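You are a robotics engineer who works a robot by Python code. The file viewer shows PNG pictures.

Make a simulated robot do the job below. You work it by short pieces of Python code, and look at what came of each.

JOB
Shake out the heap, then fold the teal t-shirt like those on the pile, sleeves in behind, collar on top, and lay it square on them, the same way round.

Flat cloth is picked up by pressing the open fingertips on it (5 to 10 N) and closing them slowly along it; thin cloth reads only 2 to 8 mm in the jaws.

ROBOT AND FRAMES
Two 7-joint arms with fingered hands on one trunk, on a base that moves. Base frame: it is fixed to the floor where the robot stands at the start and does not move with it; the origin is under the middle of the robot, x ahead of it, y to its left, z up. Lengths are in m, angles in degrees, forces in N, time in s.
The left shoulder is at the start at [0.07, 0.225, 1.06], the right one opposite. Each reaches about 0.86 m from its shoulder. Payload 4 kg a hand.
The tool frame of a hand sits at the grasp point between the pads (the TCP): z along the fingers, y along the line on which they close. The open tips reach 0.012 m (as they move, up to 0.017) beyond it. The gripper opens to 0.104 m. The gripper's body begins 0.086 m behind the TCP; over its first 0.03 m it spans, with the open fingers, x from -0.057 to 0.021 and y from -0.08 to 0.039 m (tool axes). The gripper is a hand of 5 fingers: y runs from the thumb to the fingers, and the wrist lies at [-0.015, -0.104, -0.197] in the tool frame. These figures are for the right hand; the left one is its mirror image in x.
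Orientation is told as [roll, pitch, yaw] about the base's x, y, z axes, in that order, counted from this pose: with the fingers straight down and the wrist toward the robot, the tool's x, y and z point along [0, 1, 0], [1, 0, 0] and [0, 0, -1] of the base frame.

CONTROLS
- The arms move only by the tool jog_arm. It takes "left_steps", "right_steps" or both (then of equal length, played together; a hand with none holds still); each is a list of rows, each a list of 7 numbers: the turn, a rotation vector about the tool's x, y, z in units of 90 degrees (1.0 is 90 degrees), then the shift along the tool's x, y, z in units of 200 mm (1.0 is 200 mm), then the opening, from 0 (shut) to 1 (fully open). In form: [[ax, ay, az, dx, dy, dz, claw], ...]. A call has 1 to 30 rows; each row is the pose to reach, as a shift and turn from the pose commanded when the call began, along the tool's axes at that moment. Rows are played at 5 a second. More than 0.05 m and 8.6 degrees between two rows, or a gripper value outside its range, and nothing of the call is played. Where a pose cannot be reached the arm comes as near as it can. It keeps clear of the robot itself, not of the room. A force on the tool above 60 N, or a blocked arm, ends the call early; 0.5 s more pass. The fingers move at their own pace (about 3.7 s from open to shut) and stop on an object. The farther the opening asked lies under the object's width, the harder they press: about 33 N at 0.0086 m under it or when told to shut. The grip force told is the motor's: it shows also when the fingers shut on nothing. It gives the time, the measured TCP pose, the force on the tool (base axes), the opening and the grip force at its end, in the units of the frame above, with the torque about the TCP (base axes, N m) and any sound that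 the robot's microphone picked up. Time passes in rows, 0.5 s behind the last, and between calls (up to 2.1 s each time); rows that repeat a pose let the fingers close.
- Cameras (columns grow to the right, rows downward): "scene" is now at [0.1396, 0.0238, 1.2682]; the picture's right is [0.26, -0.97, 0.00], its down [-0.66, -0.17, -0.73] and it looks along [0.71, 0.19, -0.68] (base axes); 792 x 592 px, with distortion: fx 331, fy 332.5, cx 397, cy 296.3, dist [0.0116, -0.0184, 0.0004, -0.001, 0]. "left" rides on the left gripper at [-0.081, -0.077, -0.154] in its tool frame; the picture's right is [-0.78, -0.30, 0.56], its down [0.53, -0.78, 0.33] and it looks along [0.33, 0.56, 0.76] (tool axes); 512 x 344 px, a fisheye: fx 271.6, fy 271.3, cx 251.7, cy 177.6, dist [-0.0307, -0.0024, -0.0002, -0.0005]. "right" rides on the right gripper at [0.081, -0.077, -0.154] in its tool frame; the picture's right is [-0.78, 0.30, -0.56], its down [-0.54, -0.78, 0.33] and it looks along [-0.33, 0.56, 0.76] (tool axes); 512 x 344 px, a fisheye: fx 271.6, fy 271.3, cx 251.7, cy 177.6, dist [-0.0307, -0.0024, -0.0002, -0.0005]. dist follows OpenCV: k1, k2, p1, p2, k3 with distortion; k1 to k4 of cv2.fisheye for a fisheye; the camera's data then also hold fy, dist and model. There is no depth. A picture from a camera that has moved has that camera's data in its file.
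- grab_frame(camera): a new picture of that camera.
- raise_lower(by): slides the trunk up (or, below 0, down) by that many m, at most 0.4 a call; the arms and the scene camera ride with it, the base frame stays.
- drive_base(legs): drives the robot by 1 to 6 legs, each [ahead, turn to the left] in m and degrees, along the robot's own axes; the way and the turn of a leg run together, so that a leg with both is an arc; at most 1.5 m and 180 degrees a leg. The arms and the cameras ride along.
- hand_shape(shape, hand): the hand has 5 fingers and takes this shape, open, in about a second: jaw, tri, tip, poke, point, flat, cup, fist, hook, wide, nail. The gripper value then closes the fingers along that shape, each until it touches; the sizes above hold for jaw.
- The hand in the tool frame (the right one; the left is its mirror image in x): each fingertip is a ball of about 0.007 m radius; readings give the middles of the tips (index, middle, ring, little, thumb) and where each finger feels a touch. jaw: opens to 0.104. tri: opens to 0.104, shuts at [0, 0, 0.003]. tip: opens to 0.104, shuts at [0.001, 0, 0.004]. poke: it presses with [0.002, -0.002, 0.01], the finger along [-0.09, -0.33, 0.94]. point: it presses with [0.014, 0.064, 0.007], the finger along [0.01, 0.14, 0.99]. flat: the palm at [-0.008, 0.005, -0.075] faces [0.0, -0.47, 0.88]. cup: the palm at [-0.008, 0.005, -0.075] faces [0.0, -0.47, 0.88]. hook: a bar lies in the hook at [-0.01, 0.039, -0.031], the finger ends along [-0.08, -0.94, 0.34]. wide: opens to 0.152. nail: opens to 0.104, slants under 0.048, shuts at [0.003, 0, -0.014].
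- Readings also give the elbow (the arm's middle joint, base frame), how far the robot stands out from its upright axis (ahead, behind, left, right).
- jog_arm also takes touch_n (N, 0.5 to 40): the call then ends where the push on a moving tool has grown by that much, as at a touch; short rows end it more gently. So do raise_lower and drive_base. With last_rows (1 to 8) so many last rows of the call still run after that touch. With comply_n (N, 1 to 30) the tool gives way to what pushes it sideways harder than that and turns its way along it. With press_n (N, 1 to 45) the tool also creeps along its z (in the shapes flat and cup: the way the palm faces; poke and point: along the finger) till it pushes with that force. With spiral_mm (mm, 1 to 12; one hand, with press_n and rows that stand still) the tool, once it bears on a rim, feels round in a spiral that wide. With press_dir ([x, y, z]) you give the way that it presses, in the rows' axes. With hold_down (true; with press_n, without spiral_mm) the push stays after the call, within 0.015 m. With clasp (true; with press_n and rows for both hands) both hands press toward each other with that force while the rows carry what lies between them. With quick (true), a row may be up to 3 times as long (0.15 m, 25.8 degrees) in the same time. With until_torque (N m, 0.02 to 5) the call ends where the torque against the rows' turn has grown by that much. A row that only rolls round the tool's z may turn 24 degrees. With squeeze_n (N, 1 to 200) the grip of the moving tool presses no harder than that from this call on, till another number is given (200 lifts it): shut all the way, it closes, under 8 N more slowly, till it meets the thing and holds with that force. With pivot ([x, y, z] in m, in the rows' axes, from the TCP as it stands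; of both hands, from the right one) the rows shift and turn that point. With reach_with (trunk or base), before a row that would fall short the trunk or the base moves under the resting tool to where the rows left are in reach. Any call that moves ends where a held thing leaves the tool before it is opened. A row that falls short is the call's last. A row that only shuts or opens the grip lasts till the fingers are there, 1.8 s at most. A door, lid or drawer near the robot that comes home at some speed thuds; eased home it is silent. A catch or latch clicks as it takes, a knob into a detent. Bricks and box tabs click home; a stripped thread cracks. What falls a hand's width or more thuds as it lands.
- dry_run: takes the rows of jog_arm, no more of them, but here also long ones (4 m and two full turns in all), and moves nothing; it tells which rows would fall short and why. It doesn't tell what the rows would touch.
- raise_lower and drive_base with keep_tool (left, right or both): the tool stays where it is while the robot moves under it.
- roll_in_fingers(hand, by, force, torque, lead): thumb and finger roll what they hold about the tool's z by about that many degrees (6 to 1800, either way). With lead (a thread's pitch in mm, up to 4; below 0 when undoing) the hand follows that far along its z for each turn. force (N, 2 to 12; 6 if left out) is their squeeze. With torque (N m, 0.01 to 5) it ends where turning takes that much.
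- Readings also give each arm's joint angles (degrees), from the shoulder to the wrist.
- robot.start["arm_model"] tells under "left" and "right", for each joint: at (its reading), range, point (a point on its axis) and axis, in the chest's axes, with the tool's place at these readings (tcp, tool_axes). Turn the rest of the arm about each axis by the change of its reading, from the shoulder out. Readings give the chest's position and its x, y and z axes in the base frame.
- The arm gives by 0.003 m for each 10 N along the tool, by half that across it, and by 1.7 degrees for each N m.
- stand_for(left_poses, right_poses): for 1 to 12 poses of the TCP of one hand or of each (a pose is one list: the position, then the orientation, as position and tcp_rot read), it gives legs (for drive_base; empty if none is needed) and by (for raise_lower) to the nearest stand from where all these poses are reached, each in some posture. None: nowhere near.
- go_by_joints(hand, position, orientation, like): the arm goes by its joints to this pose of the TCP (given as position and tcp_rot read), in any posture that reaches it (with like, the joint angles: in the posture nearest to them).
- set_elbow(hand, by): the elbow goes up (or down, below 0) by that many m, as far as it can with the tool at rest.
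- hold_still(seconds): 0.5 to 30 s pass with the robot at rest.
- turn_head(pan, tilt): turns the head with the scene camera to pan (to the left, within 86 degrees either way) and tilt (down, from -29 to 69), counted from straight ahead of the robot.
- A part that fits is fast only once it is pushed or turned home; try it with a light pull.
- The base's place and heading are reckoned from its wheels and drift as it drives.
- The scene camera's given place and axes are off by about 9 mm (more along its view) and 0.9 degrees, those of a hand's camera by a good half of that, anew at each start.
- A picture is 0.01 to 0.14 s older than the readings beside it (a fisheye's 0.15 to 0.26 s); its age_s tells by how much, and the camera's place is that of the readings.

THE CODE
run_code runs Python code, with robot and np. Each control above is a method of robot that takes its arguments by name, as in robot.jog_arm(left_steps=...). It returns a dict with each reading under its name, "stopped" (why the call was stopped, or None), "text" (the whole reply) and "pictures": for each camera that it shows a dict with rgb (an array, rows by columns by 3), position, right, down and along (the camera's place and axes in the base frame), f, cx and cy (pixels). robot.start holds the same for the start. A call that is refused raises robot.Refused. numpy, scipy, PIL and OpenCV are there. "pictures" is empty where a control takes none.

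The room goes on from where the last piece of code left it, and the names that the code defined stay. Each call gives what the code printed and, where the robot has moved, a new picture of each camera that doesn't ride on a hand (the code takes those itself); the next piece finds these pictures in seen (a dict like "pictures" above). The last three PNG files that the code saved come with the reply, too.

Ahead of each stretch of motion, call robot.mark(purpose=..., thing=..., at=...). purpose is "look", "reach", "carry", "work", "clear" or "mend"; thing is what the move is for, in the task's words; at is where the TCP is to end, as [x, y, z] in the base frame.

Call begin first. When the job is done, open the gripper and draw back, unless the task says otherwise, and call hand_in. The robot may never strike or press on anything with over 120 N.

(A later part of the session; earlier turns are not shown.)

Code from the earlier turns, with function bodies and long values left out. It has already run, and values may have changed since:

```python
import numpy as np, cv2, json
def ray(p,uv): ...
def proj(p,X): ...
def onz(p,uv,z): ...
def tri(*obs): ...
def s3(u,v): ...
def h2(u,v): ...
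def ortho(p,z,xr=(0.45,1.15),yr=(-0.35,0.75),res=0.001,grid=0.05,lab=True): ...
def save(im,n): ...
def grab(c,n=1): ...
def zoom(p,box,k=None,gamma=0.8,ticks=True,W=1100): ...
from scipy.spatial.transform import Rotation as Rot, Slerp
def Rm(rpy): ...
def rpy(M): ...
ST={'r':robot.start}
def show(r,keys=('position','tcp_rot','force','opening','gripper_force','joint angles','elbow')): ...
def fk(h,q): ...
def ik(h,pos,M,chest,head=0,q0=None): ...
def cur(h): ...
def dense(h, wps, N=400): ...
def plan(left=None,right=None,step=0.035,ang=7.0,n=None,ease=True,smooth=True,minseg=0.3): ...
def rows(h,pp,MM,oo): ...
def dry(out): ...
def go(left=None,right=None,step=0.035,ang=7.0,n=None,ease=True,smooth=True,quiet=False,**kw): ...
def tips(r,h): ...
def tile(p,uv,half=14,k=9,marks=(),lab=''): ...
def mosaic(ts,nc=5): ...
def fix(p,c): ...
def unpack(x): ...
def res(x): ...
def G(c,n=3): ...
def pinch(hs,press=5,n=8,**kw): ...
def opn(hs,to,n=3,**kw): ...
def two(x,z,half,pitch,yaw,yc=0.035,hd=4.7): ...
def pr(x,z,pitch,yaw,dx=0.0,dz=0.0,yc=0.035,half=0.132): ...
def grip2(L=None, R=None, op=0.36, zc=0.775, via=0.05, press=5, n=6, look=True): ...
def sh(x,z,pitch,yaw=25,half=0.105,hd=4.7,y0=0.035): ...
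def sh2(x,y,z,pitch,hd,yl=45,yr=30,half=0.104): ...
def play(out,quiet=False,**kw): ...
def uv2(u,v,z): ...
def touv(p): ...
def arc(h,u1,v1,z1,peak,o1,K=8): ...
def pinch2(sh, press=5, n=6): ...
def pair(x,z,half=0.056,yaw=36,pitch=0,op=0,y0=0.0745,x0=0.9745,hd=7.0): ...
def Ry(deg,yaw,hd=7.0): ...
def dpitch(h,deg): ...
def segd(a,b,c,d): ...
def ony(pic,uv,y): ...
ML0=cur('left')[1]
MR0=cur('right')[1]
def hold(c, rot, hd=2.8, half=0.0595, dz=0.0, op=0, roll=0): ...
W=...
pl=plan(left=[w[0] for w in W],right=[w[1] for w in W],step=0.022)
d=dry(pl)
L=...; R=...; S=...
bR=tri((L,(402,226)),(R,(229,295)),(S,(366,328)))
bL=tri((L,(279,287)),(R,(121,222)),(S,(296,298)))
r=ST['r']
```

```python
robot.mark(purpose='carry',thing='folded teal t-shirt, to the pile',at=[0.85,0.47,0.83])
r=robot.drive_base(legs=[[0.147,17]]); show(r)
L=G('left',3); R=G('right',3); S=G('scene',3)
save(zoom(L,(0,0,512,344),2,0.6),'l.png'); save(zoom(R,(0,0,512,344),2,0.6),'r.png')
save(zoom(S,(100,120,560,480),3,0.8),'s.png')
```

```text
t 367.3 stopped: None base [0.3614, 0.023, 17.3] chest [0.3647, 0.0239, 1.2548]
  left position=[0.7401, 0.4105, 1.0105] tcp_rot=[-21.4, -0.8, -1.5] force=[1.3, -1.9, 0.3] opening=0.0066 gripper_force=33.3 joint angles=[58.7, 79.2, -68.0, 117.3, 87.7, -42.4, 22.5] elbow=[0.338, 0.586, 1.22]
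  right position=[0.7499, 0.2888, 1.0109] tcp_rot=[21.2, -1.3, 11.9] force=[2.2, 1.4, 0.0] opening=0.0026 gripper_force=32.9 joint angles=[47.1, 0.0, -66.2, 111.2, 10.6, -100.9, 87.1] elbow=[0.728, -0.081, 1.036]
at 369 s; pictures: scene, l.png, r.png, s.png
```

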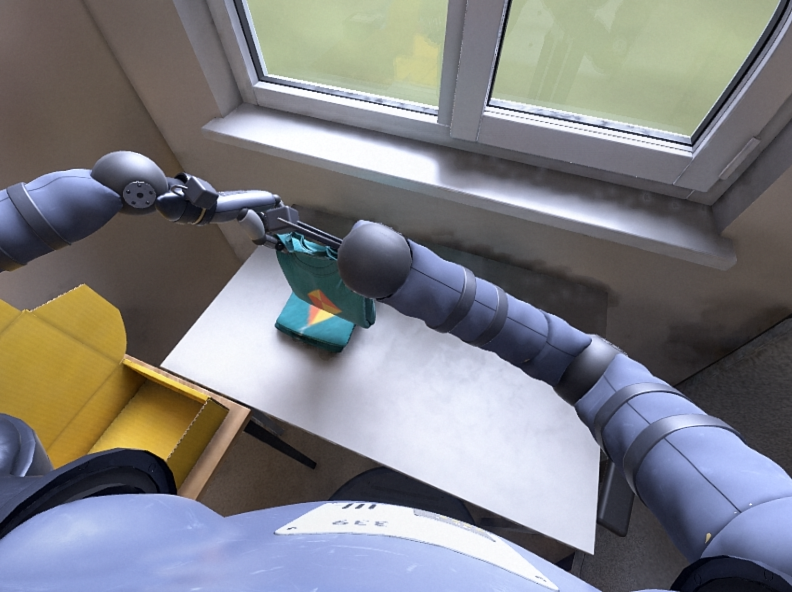

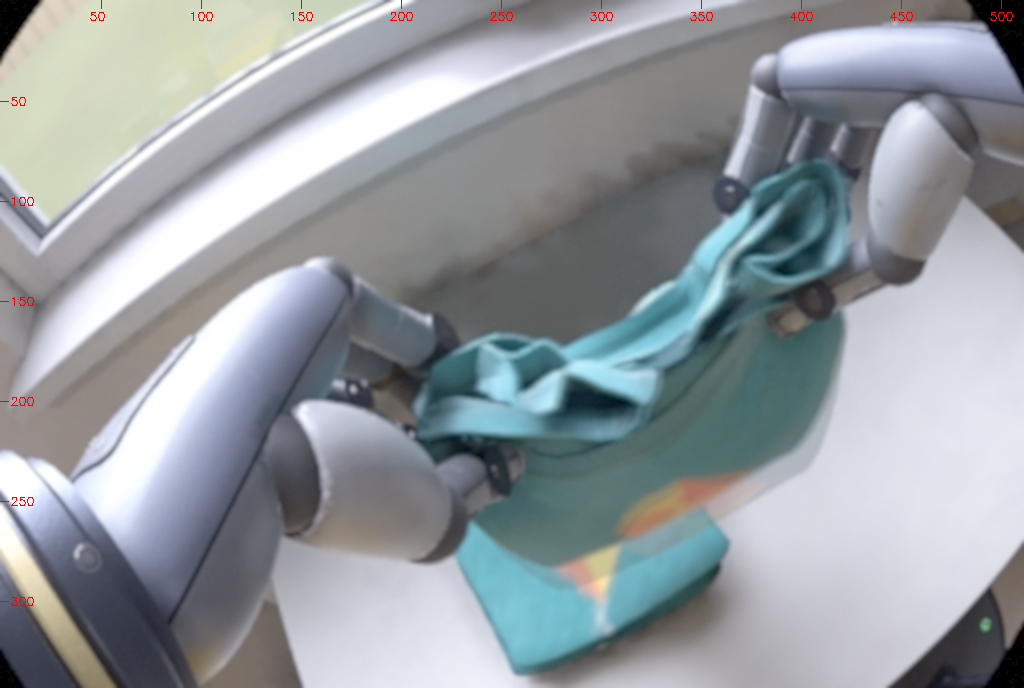

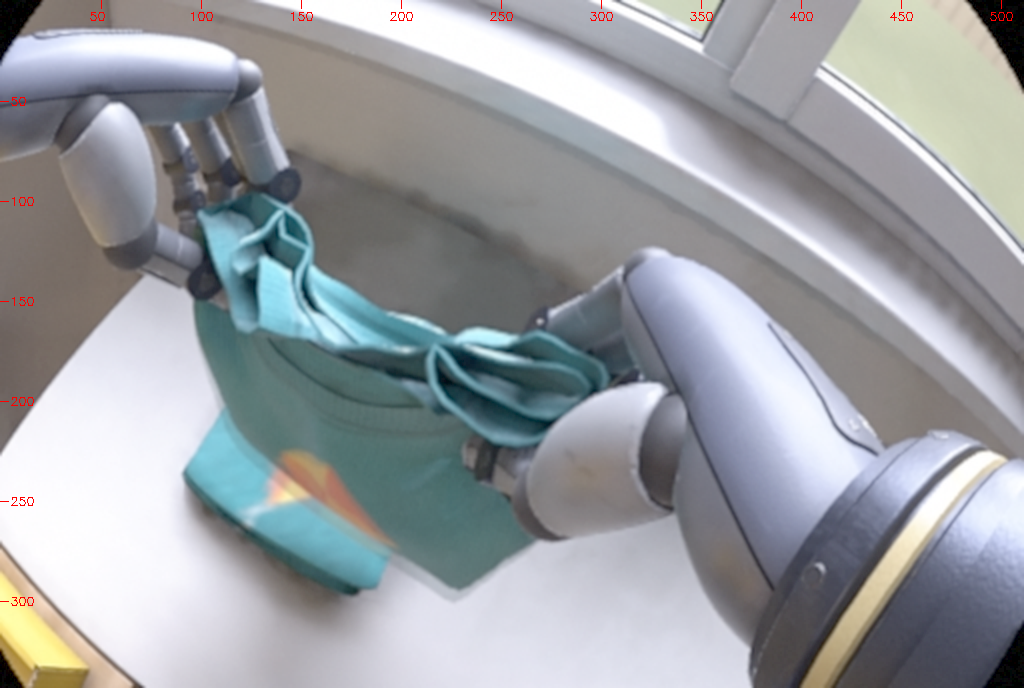

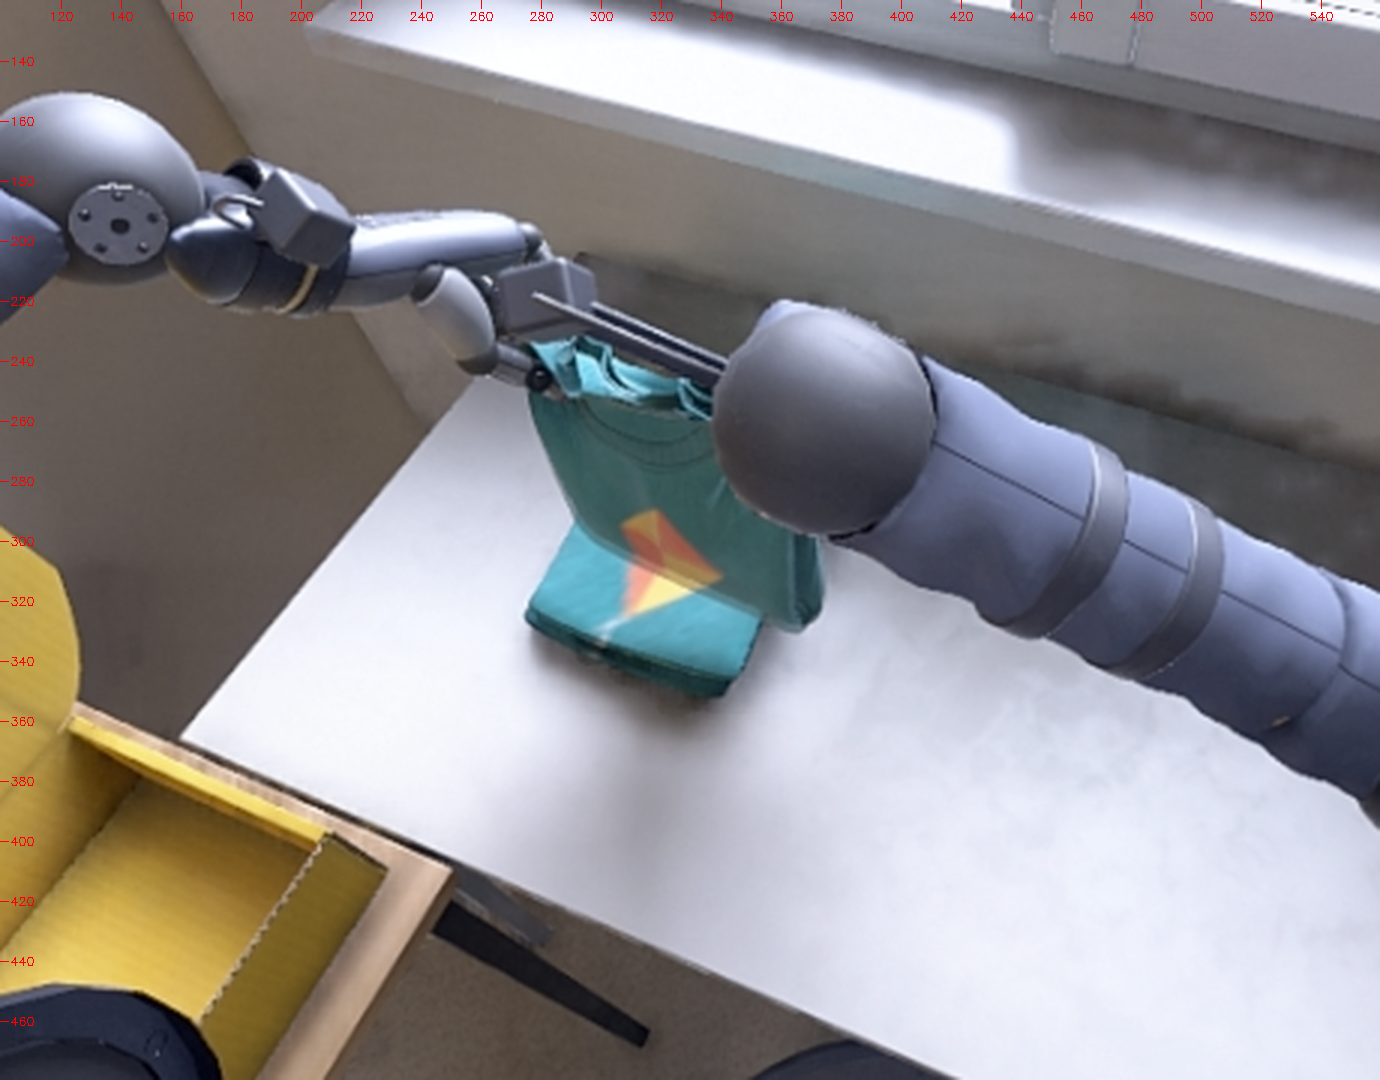

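```python
L=G('left',3); R=G('right',3); S=G('scene',3)
print('nearL',tri((L,(258,333)),(R,(91,236)),(S,(275.5,323))))
print('nearR',tri((L,(363,274)),(R,(186,292)),(S,(344,346))))
print('kite tip',tri((L,(300,300)),(R,(133,252)),(S,(307,326))))
save(np.hstack([ortho(P,0.797,(0.64,0.92),(0.26,0.54),0.00045,0.02) for P in (L,R,S)]),'o.png')
for uv in ((161,366),(260,416),(400,473)): print('edge',np.round(onz(S,uv,0.762),3))
save(zoom(S,(250,220,400,370),6,0.7),'s.png')
```

```text
nearL (array([0.6851, 0.4804, 0.7816]), array([0.0002, 0.0011, 0.0012]))
nearR (array([0.7058, 0.3088, 0.788 ]), array([0.0024, 0.0046, 0.0023]))
kite tip (array([0.7082, 0.4059, 0.7926]), array([0.0005, 0.0022, 0.0023]))
edge [0.494 0.649 0.762]
edge [0.509 0.389 0.762]
edge [0.544 0.095 0.762]
at 371 s; pictures: o.png, s.png
```

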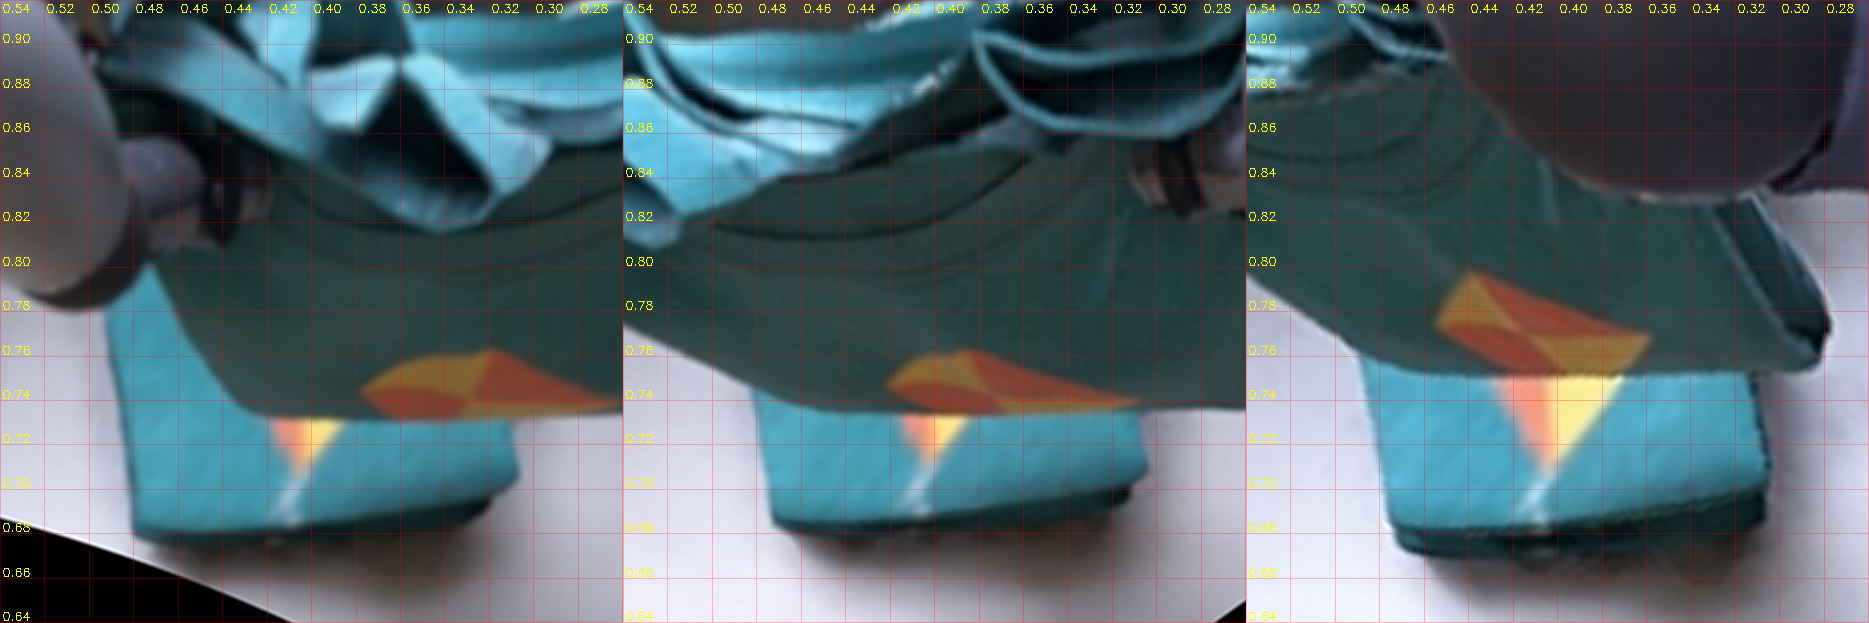

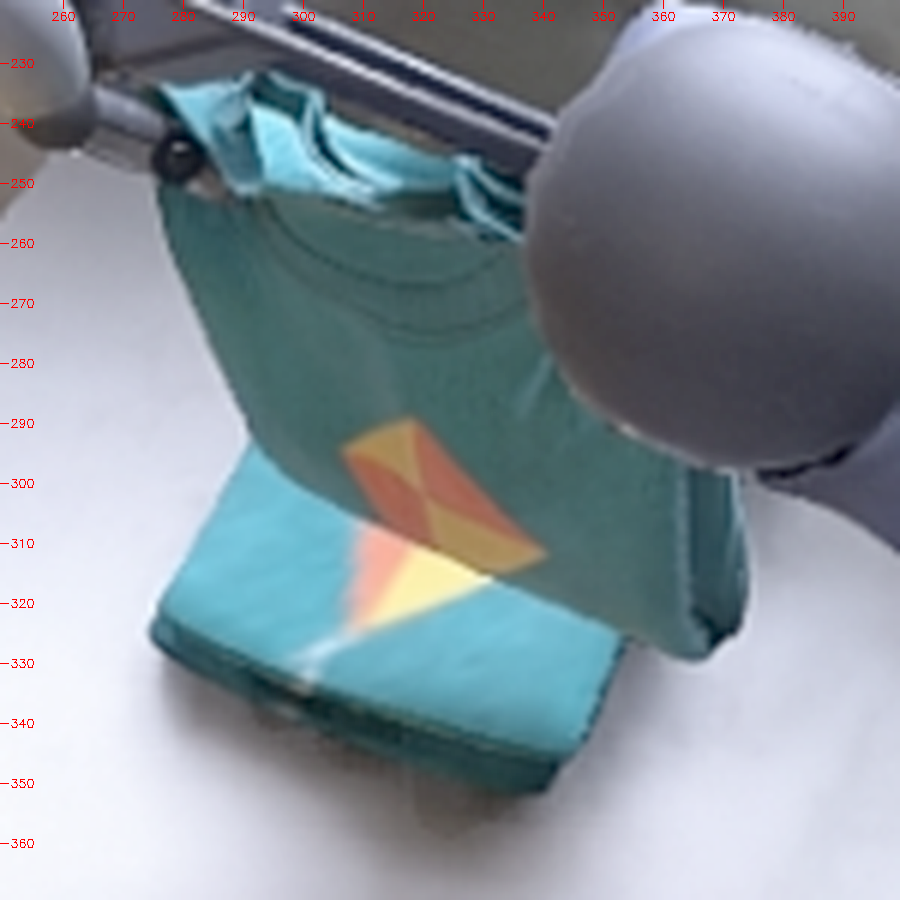

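```python
def cl(x,off=0.005): return 0.3925+0.118*(x-0.692)+off
W=[hold((0.712,0.385,0.995),72,hd=6.2,half=0.061),hold((0.699,cl(0.699),0.968),73,hd=6.8,half=0.061)]
pl=plan(left=[w[0] for w in W],right=[w[1] for w in W],step=0.011)
d=dry(pl)
if 'every row' in d['text']:
    r=play(pl)
    L=G('left',2); R=G('right',2); S=G('scene',3)
    save(zoom(L,(150,60,480,344),3,0.6),'l.png'); save(zoom(R,(40,60,370,344),3,0.6),'r.png')
    save(zoom(S,(220,220,400,380),6,0.7),'s.png')
```

```text
dry 10 rows: every row is in reach
left fingertips at the last pose, as now bent (base frame): [[0.706, 0.45, 0.967], [0.702, 0.467, 0.962], [0.697, 0.484, 0.959], [0.699, 0.501, 0.965], [0.69, 0.456, 0.97]]
right fingertips at the last pose, as now bent (base frame): [[0.715, 0.347, 0.967], [0.717, 0.33, 0.96], [0.714, 0.312, 0.959], [0.72, 0.294, 0.964], [0.701, 0.338, 0.969]]
t 373.1 stopped: None base [0.3614, 0.0231, 17.3] chest [0.3634, 0.0226, 1.2552]
  left position=[0.6903, 0.4578, 0.9693] tcp_rot=[-21.6, -0.7, -0.1] force=[2.7, -0.5, 0.4] opening=0.0066 gripper_force=32.6 joint angles=[52.0, 88.5, -72.0, 115.1, 99.5, -32.2, 5.3] elbow=[0.291, 0.58, 1.243]
  right position=[0.7046, 0.3372, 0.9688] tcp_rot=[21.5, -0.5, 13.3] force=[1.7, 0.4, 1.4] opening=0.0026 gripper_force=33.3 joint angles=[57.3, -4.4, -83.6, 102.2, 17.5, -93.2, 105.2] elbow=[0.748, -0.047, 1.08]
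at 374 s; pictures: scene, l.png, r.png, s.png
```

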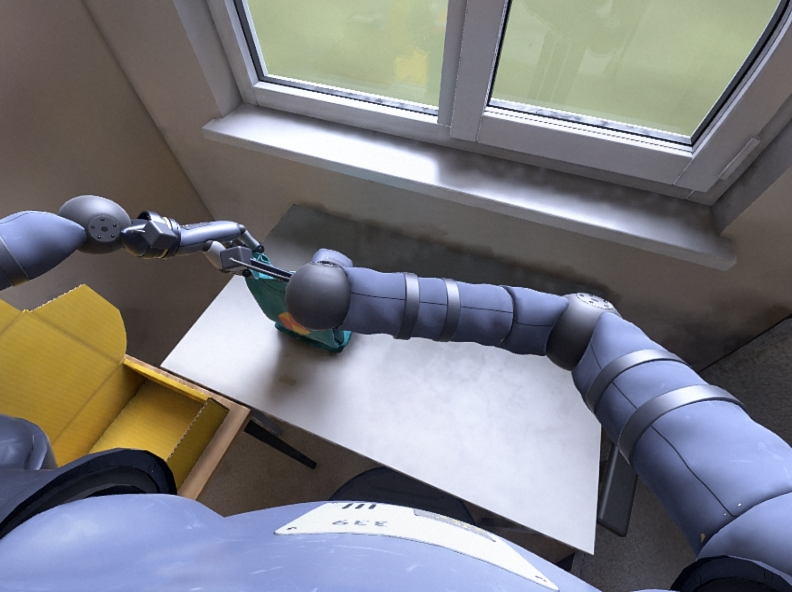

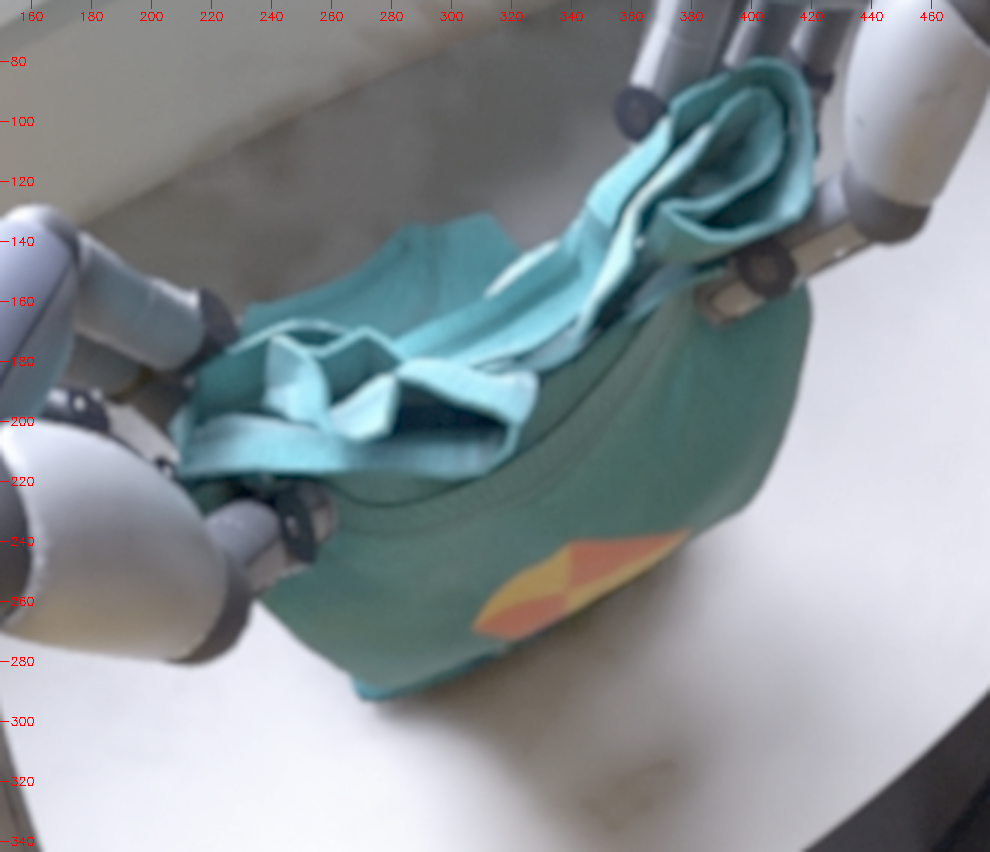

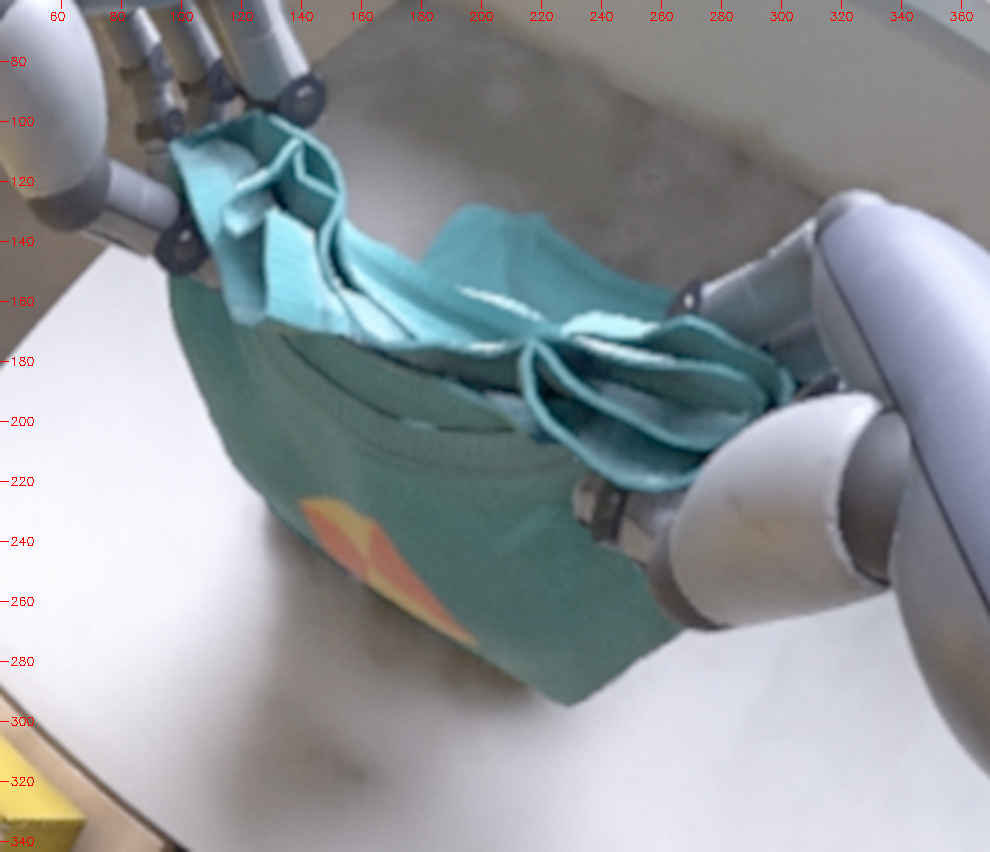

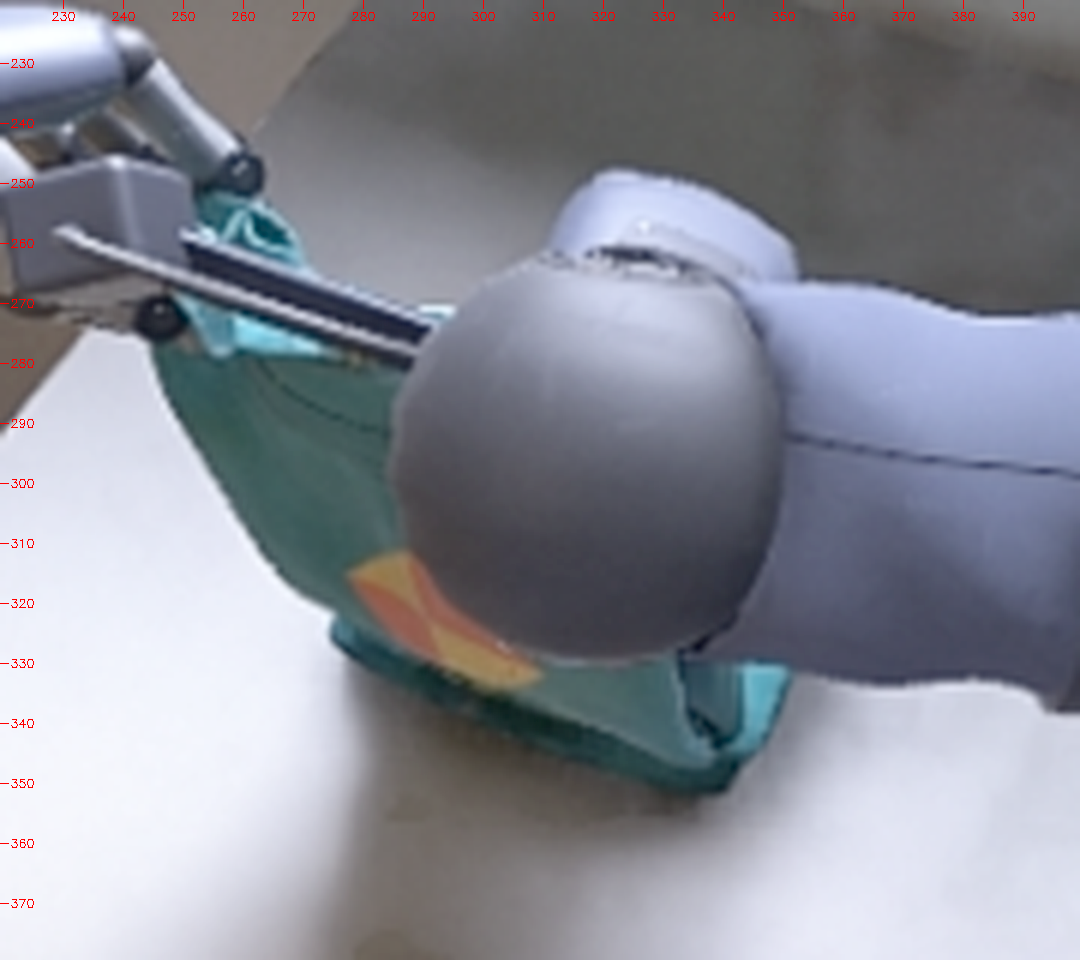

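```python
for n,P,uv in (('shR',L,(312,131)),('tipR',L,(288,135)),('shL',R,(195,128)),('tipL',R,(219,131))): print(n,np.round(onz(P,uv,0.792),3))
# the same corner, seen before and after the hands' shift
o=np.array(S['position']); 
def dr(uv):
    v=np.array(onz(S,uv,0.0))-o; return v/np.linalg.norm(v)
sh=np.array([0.7046-0.7499+0.0008,0.3372-0.2888,0.9688-1.0109])
for a,b in (((366,329.5),(337.5,347)),((368,326.5),(338,343.5))):
    d1,d2=dr(a),dr(b); t=np.linalg.lstsq(np.c_[d1,-d2],-sh,rcond=None)[0]
    print(np.round(o+d2*t[1],3),np.round(o+d1*t[0]+sh,3))
```

```text
shR [0.894 0.329 0.792]
tipR [0.905 0.369 0.792]
shL [0.878 0.505 0.792]
tipL [0.901 0.47  0.792]
[0.691 0.316 0.802] [0.692 0.317 0.802]
[0.691 0.311 0.823] [0.691 0.31  0.822]
at 374 s; pictures: none, as the robot has not moved
```

```python
def cl(x,off=0.005): return 0.3925+0.125*(x-0.692)+off
def H(x,z,rot,op=0,half=0.061,off=0.005): return hold((x,cl(x,off),z),rot,hd=7.0,half=half,op=op)
W=[H(0.708,0.957,75),H(0.747,0.947,82),H(0.790,0.924,90),H(0.826,0.889,97)]
W2=W+[H(0.848,0.853,102),H(0.858,0.829,104)]
d=dry(plan(left=[w[0] for w in W2],right=[w[1] for w in W2],step=0.014))
pl=plan(left=[w[0] for w in W],right=[w[1] for w in W],step=0.014)
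d=dry(pl)
if 'every row' in d['text']:
    r=play(pl)
    L=G('left',2); R=G('right',2); S=G('scene',3)
    save(zoom(L,(150,60,512,344),3,0.6),'l.png'); save(zoom(R,(0,60,370,344),3,0.6),'r.png')
    save(zoom(S,(240,200,420,380),6,0.7),'s.png')
```

```text
dry 21 rows: every row is in reach
left fingertips at the last pose, as now bent (base frame): [[0.862, 0.472, 0.819], [0.856, 0.487, 0.816], [0.849, 0.504, 0.814], [0.854, 0.522, 0.817], [0.85, 0.478, 0.83]]
right fingertips at the last pose, as now bent (base frame): [[0.873, 0.367, 0.821], [0.872, 0.349, 0.816], [0.869, 0.331, 0.817], [0.878, 0.314, 0.82], [0.862, 0.358, 0.831]]
dry 14 rows: every row is in reach
left fingertips at the last pose, as now bent (base frame): [[0.832, 0.468, 0.881], [0.825, 0.483, 0.877], [0.819, 0.5, 0.875], [0.823, 0.518, 0.879], [0.818, 0.473, 0.89]]
right fingertips at the last pose, as now bent (base frame): [[0.842, 0.364, 0.883], [0.841, 0.346, 0.876], [0.838, 0.328, 0.877], [0.847, 0.311, 0.881], [0.83, 0.354, 0.89]]
t 376.8 stopped: None base [0.3614, 0.0231, 17.3] chest [0.3638, 0.0227, 1.2547]
  left position=[0.8189, 0.4749, 0.8877] tcp_rot=[-24.2, 23.7, -0.2] force=[1.6, -1.1, 0.8] opening=0.0066 gripper_force=32.7 joint angles=[62.2, 49.3, -72.8, 67.1, 96.6, -65.2, 4.8] elbow=[0.49, 0.546, 1.153]
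  right position=[0.8345, 0.3537, 0.8885] tcp_rot=[23.8, 23.4, 14.0] force=[0.0, -0.4, -0.1] opening=0.0024 gripper_force=33.2 joint angles=[64.9, -3.1, -82.0, 62.8, 55.6, -63.1, 82.5] elbow=[0.771, -0.047, 1.118]
at 377 s; pictures: scene, l.png, r.png, s.png
```

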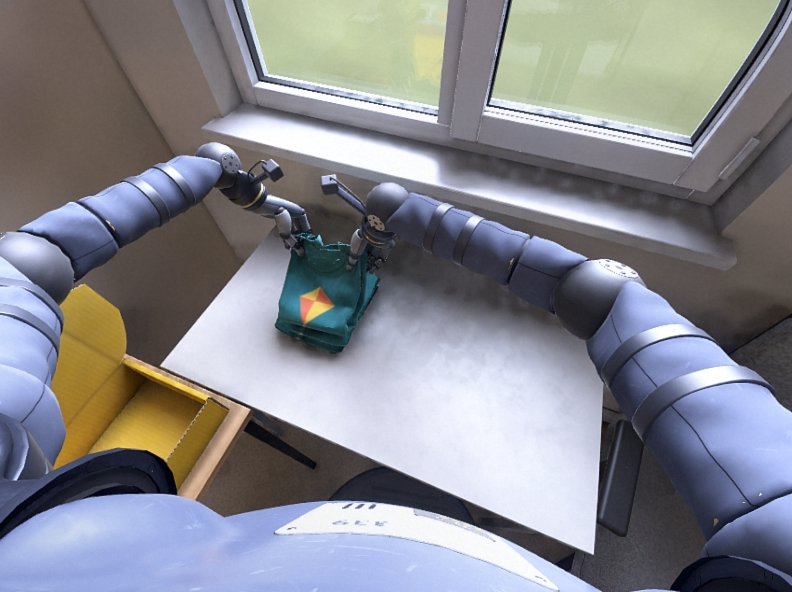

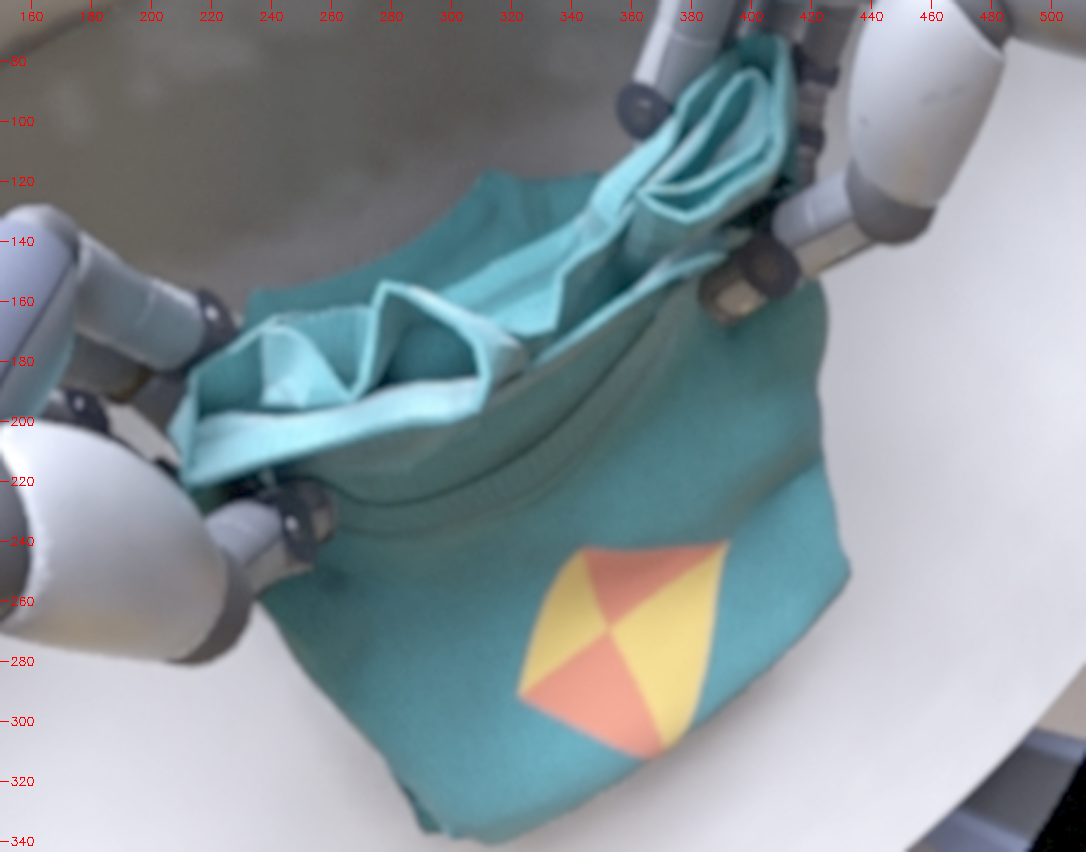

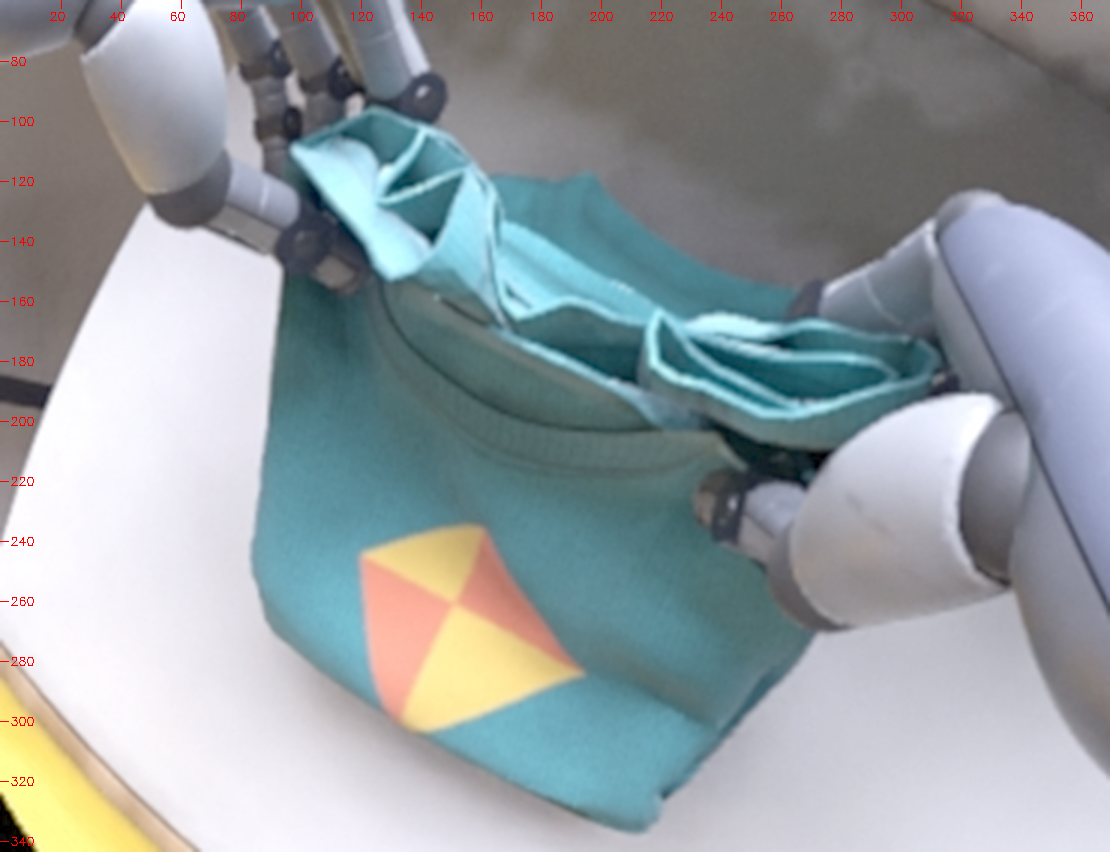

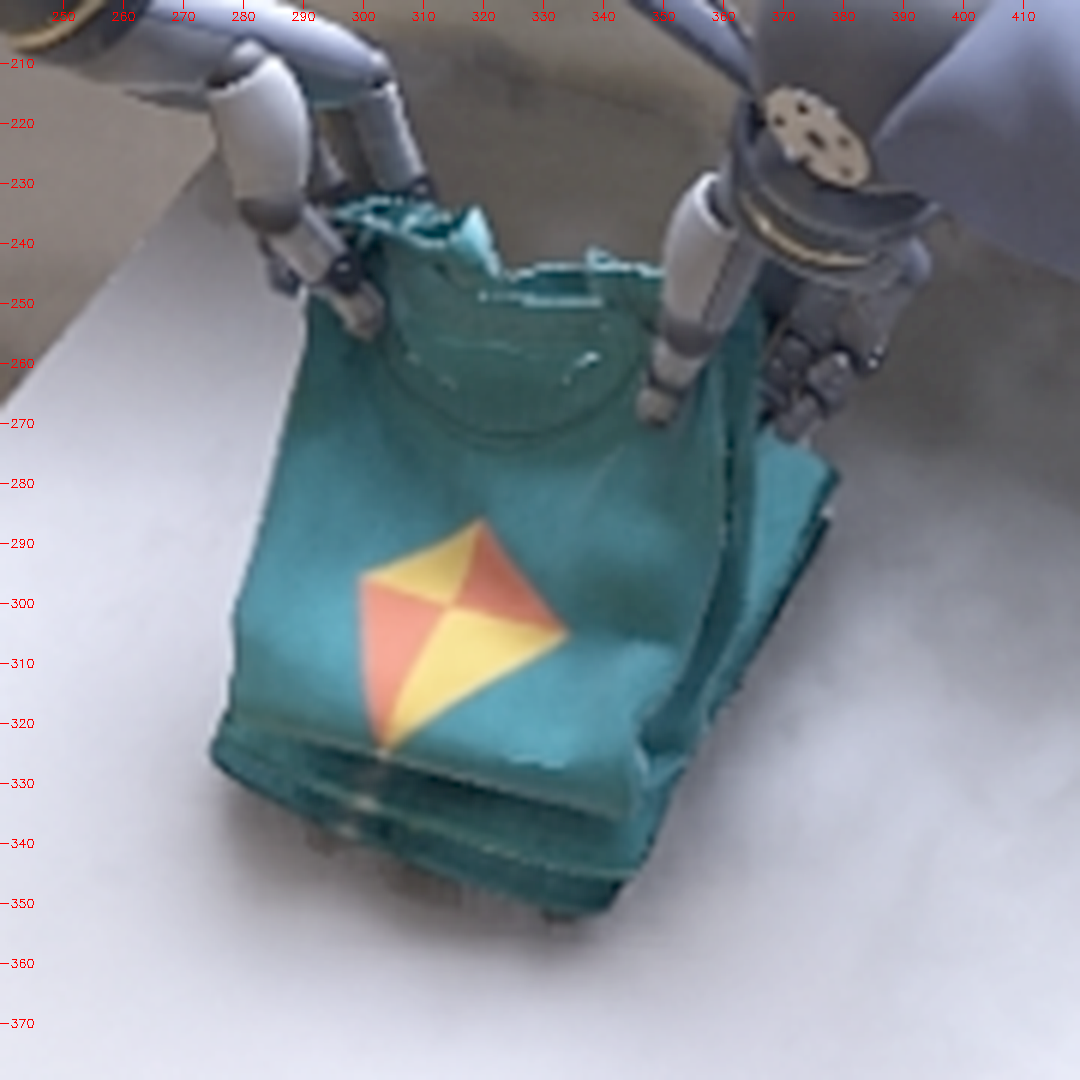

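```python
print('foldR',tri((L,(432,250)),(R,(215,335)),(S,(344.5,335))))
print('foldL',tri((L,(303,338)),(R,(86,258)),(S,(278,317))))
print('kite tip',tri((L,(371,311)),(R,(137,302)),(S,(303.5,324.5))))
print('kite top',tri((L,(344,242)),(R,(160,235)),(S,(320,286))))
print('kite r',tri((L,(392,240)),(R,(194,284)),(S,(334,305))))
print('kite l',tri((L,(322,291)),(R,(119,244)),(S,(299.5,295))))
save(np.hstack([ortho(P,0.812,(0.65,0.93),(0.27,0.55),0.00045,0.02) for P in (L,R,S)]),'o.png')
```

```text
foldR (array([0.7181, 0.3096, 0.8174]), array([0.0022, 0.0021, 0.0031]))
foldL (array([0.6912, 0.4719, 0.8071]), array([0.0016, 0.002 , 0.0015]))
kite tip (array([0.6965, 0.3977, 0.822 ]), array([0.003 , 0.0052, 0.0028]))
kite top (array([0.7804, 0.4082, 0.8514]), array([0.0015, 0.0019, 0.0007]))
kite r (array([0.7591, 0.3599, 0.8385]), array([0.0015, 0.0026, 0.0014]))
kite l (array([0.745 , 0.4392, 0.8419]), array([0.0014, 0.0024, 0.0014]))
at 377 s; pictures: o.png
```

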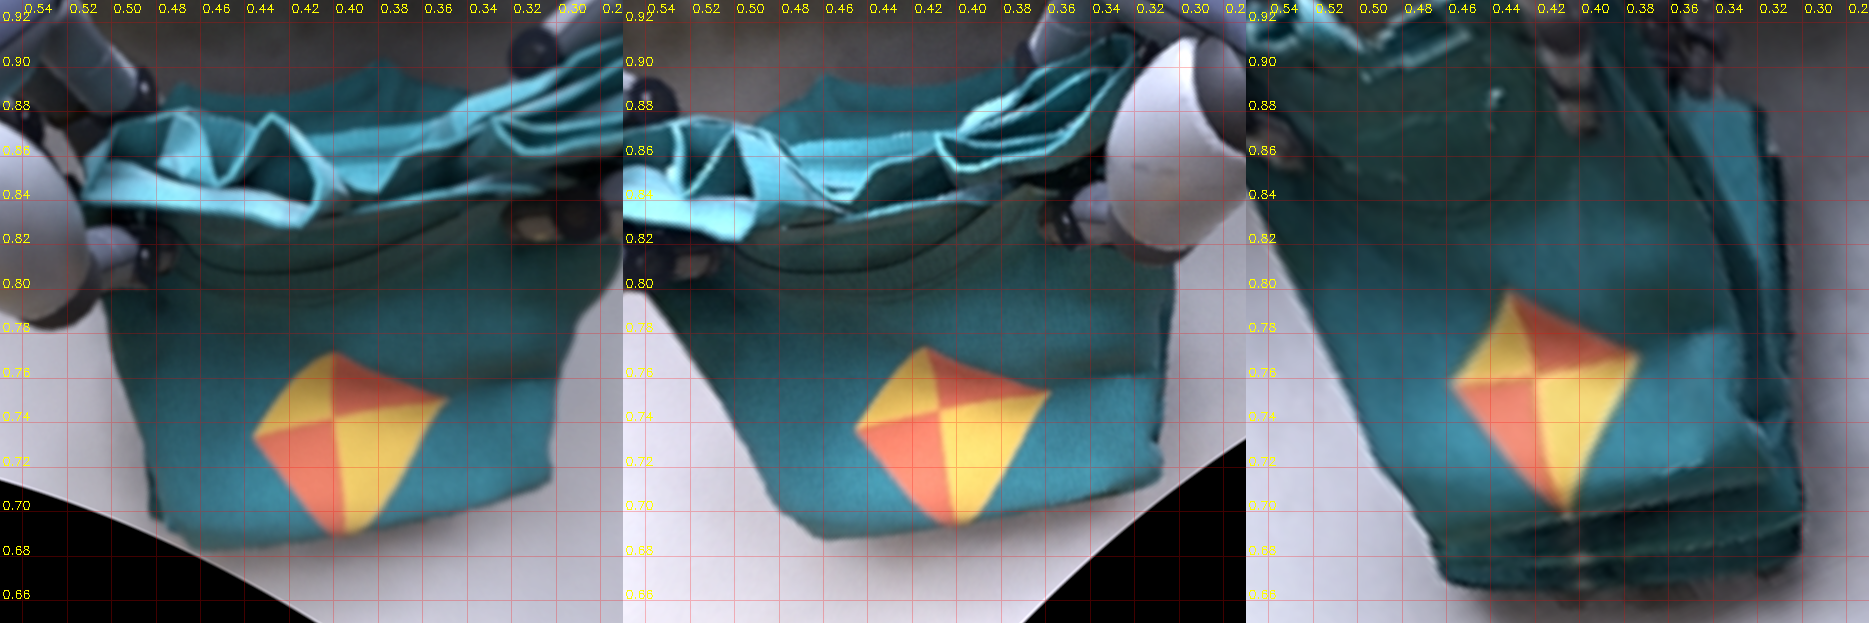

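```python
W=[H(0.843,0.857,101),H(0.852,0.830,104)]
pl=plan(left=[w[0] for w in W],right=[w[1] for w in W],step=0.012)
d=dry(pl)
if 'every row' in d['text']:
    r=play(pl)
    L=G('left',2); R=G('right',2); S=G('scene',3)
    save(zoom(L,(150,60,512,344),3,0.6),'l.png'); save(zoom(R,(0,60,370,344),3,0.6),'r.png')
    save(zoom(S,(240,200,420,380),6,0.7),'s.png')
```

```text
dry 7 rows: every row is in reach
left fingertips at the last pose, as now bent (base frame): [[0.856, 0.47, 0.822], [0.849, 0.486, 0.818], [0.843, 0.503, 0.816], [0.848, 0.521, 0.819], [0.844, 0.476, 0.832]]
right fingertips at the last pose, as now bent (base frame): [[0.866, 0.367, 0.823], [0.865, 0.348, 0.818], [0.862, 0.331, 0.819], [0.87, 0.314, 0.821], [0.855, 0.358, 0.832]]
t 378.9 stopped: None base [0.3614, 0.0231, 17.3] chest [0.3636, 0.0227, 1.2555]
  left position=[0.8435, 0.4781, 0.8308] tcp_rot=[-25.9, 30.7, -0.9] force=[2.3, -1.0, 1.8] opening=0.0066 gripper_force=33.0 joint angles=[62.3, 33.3, -73.0, 38.4, 98.0, -70.6, -6.9] elbow=[0.56, 0.491, 1.128]
  right position=[0.858, 0.3567, 0.8304] tcp_rot=[25.1, 30.7, 14.8] force=[0.8, -0.7, 2.0] opening=0.0024 gripper_force=32.8 joint angles=[62.5, -11.8, -80.6, 36.0, 68.7, -56.1, 62.7] elbow=[0.743, -0.005, 1.111]
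at 379 s; pictures: scene, l.png, r.png, s.png
```

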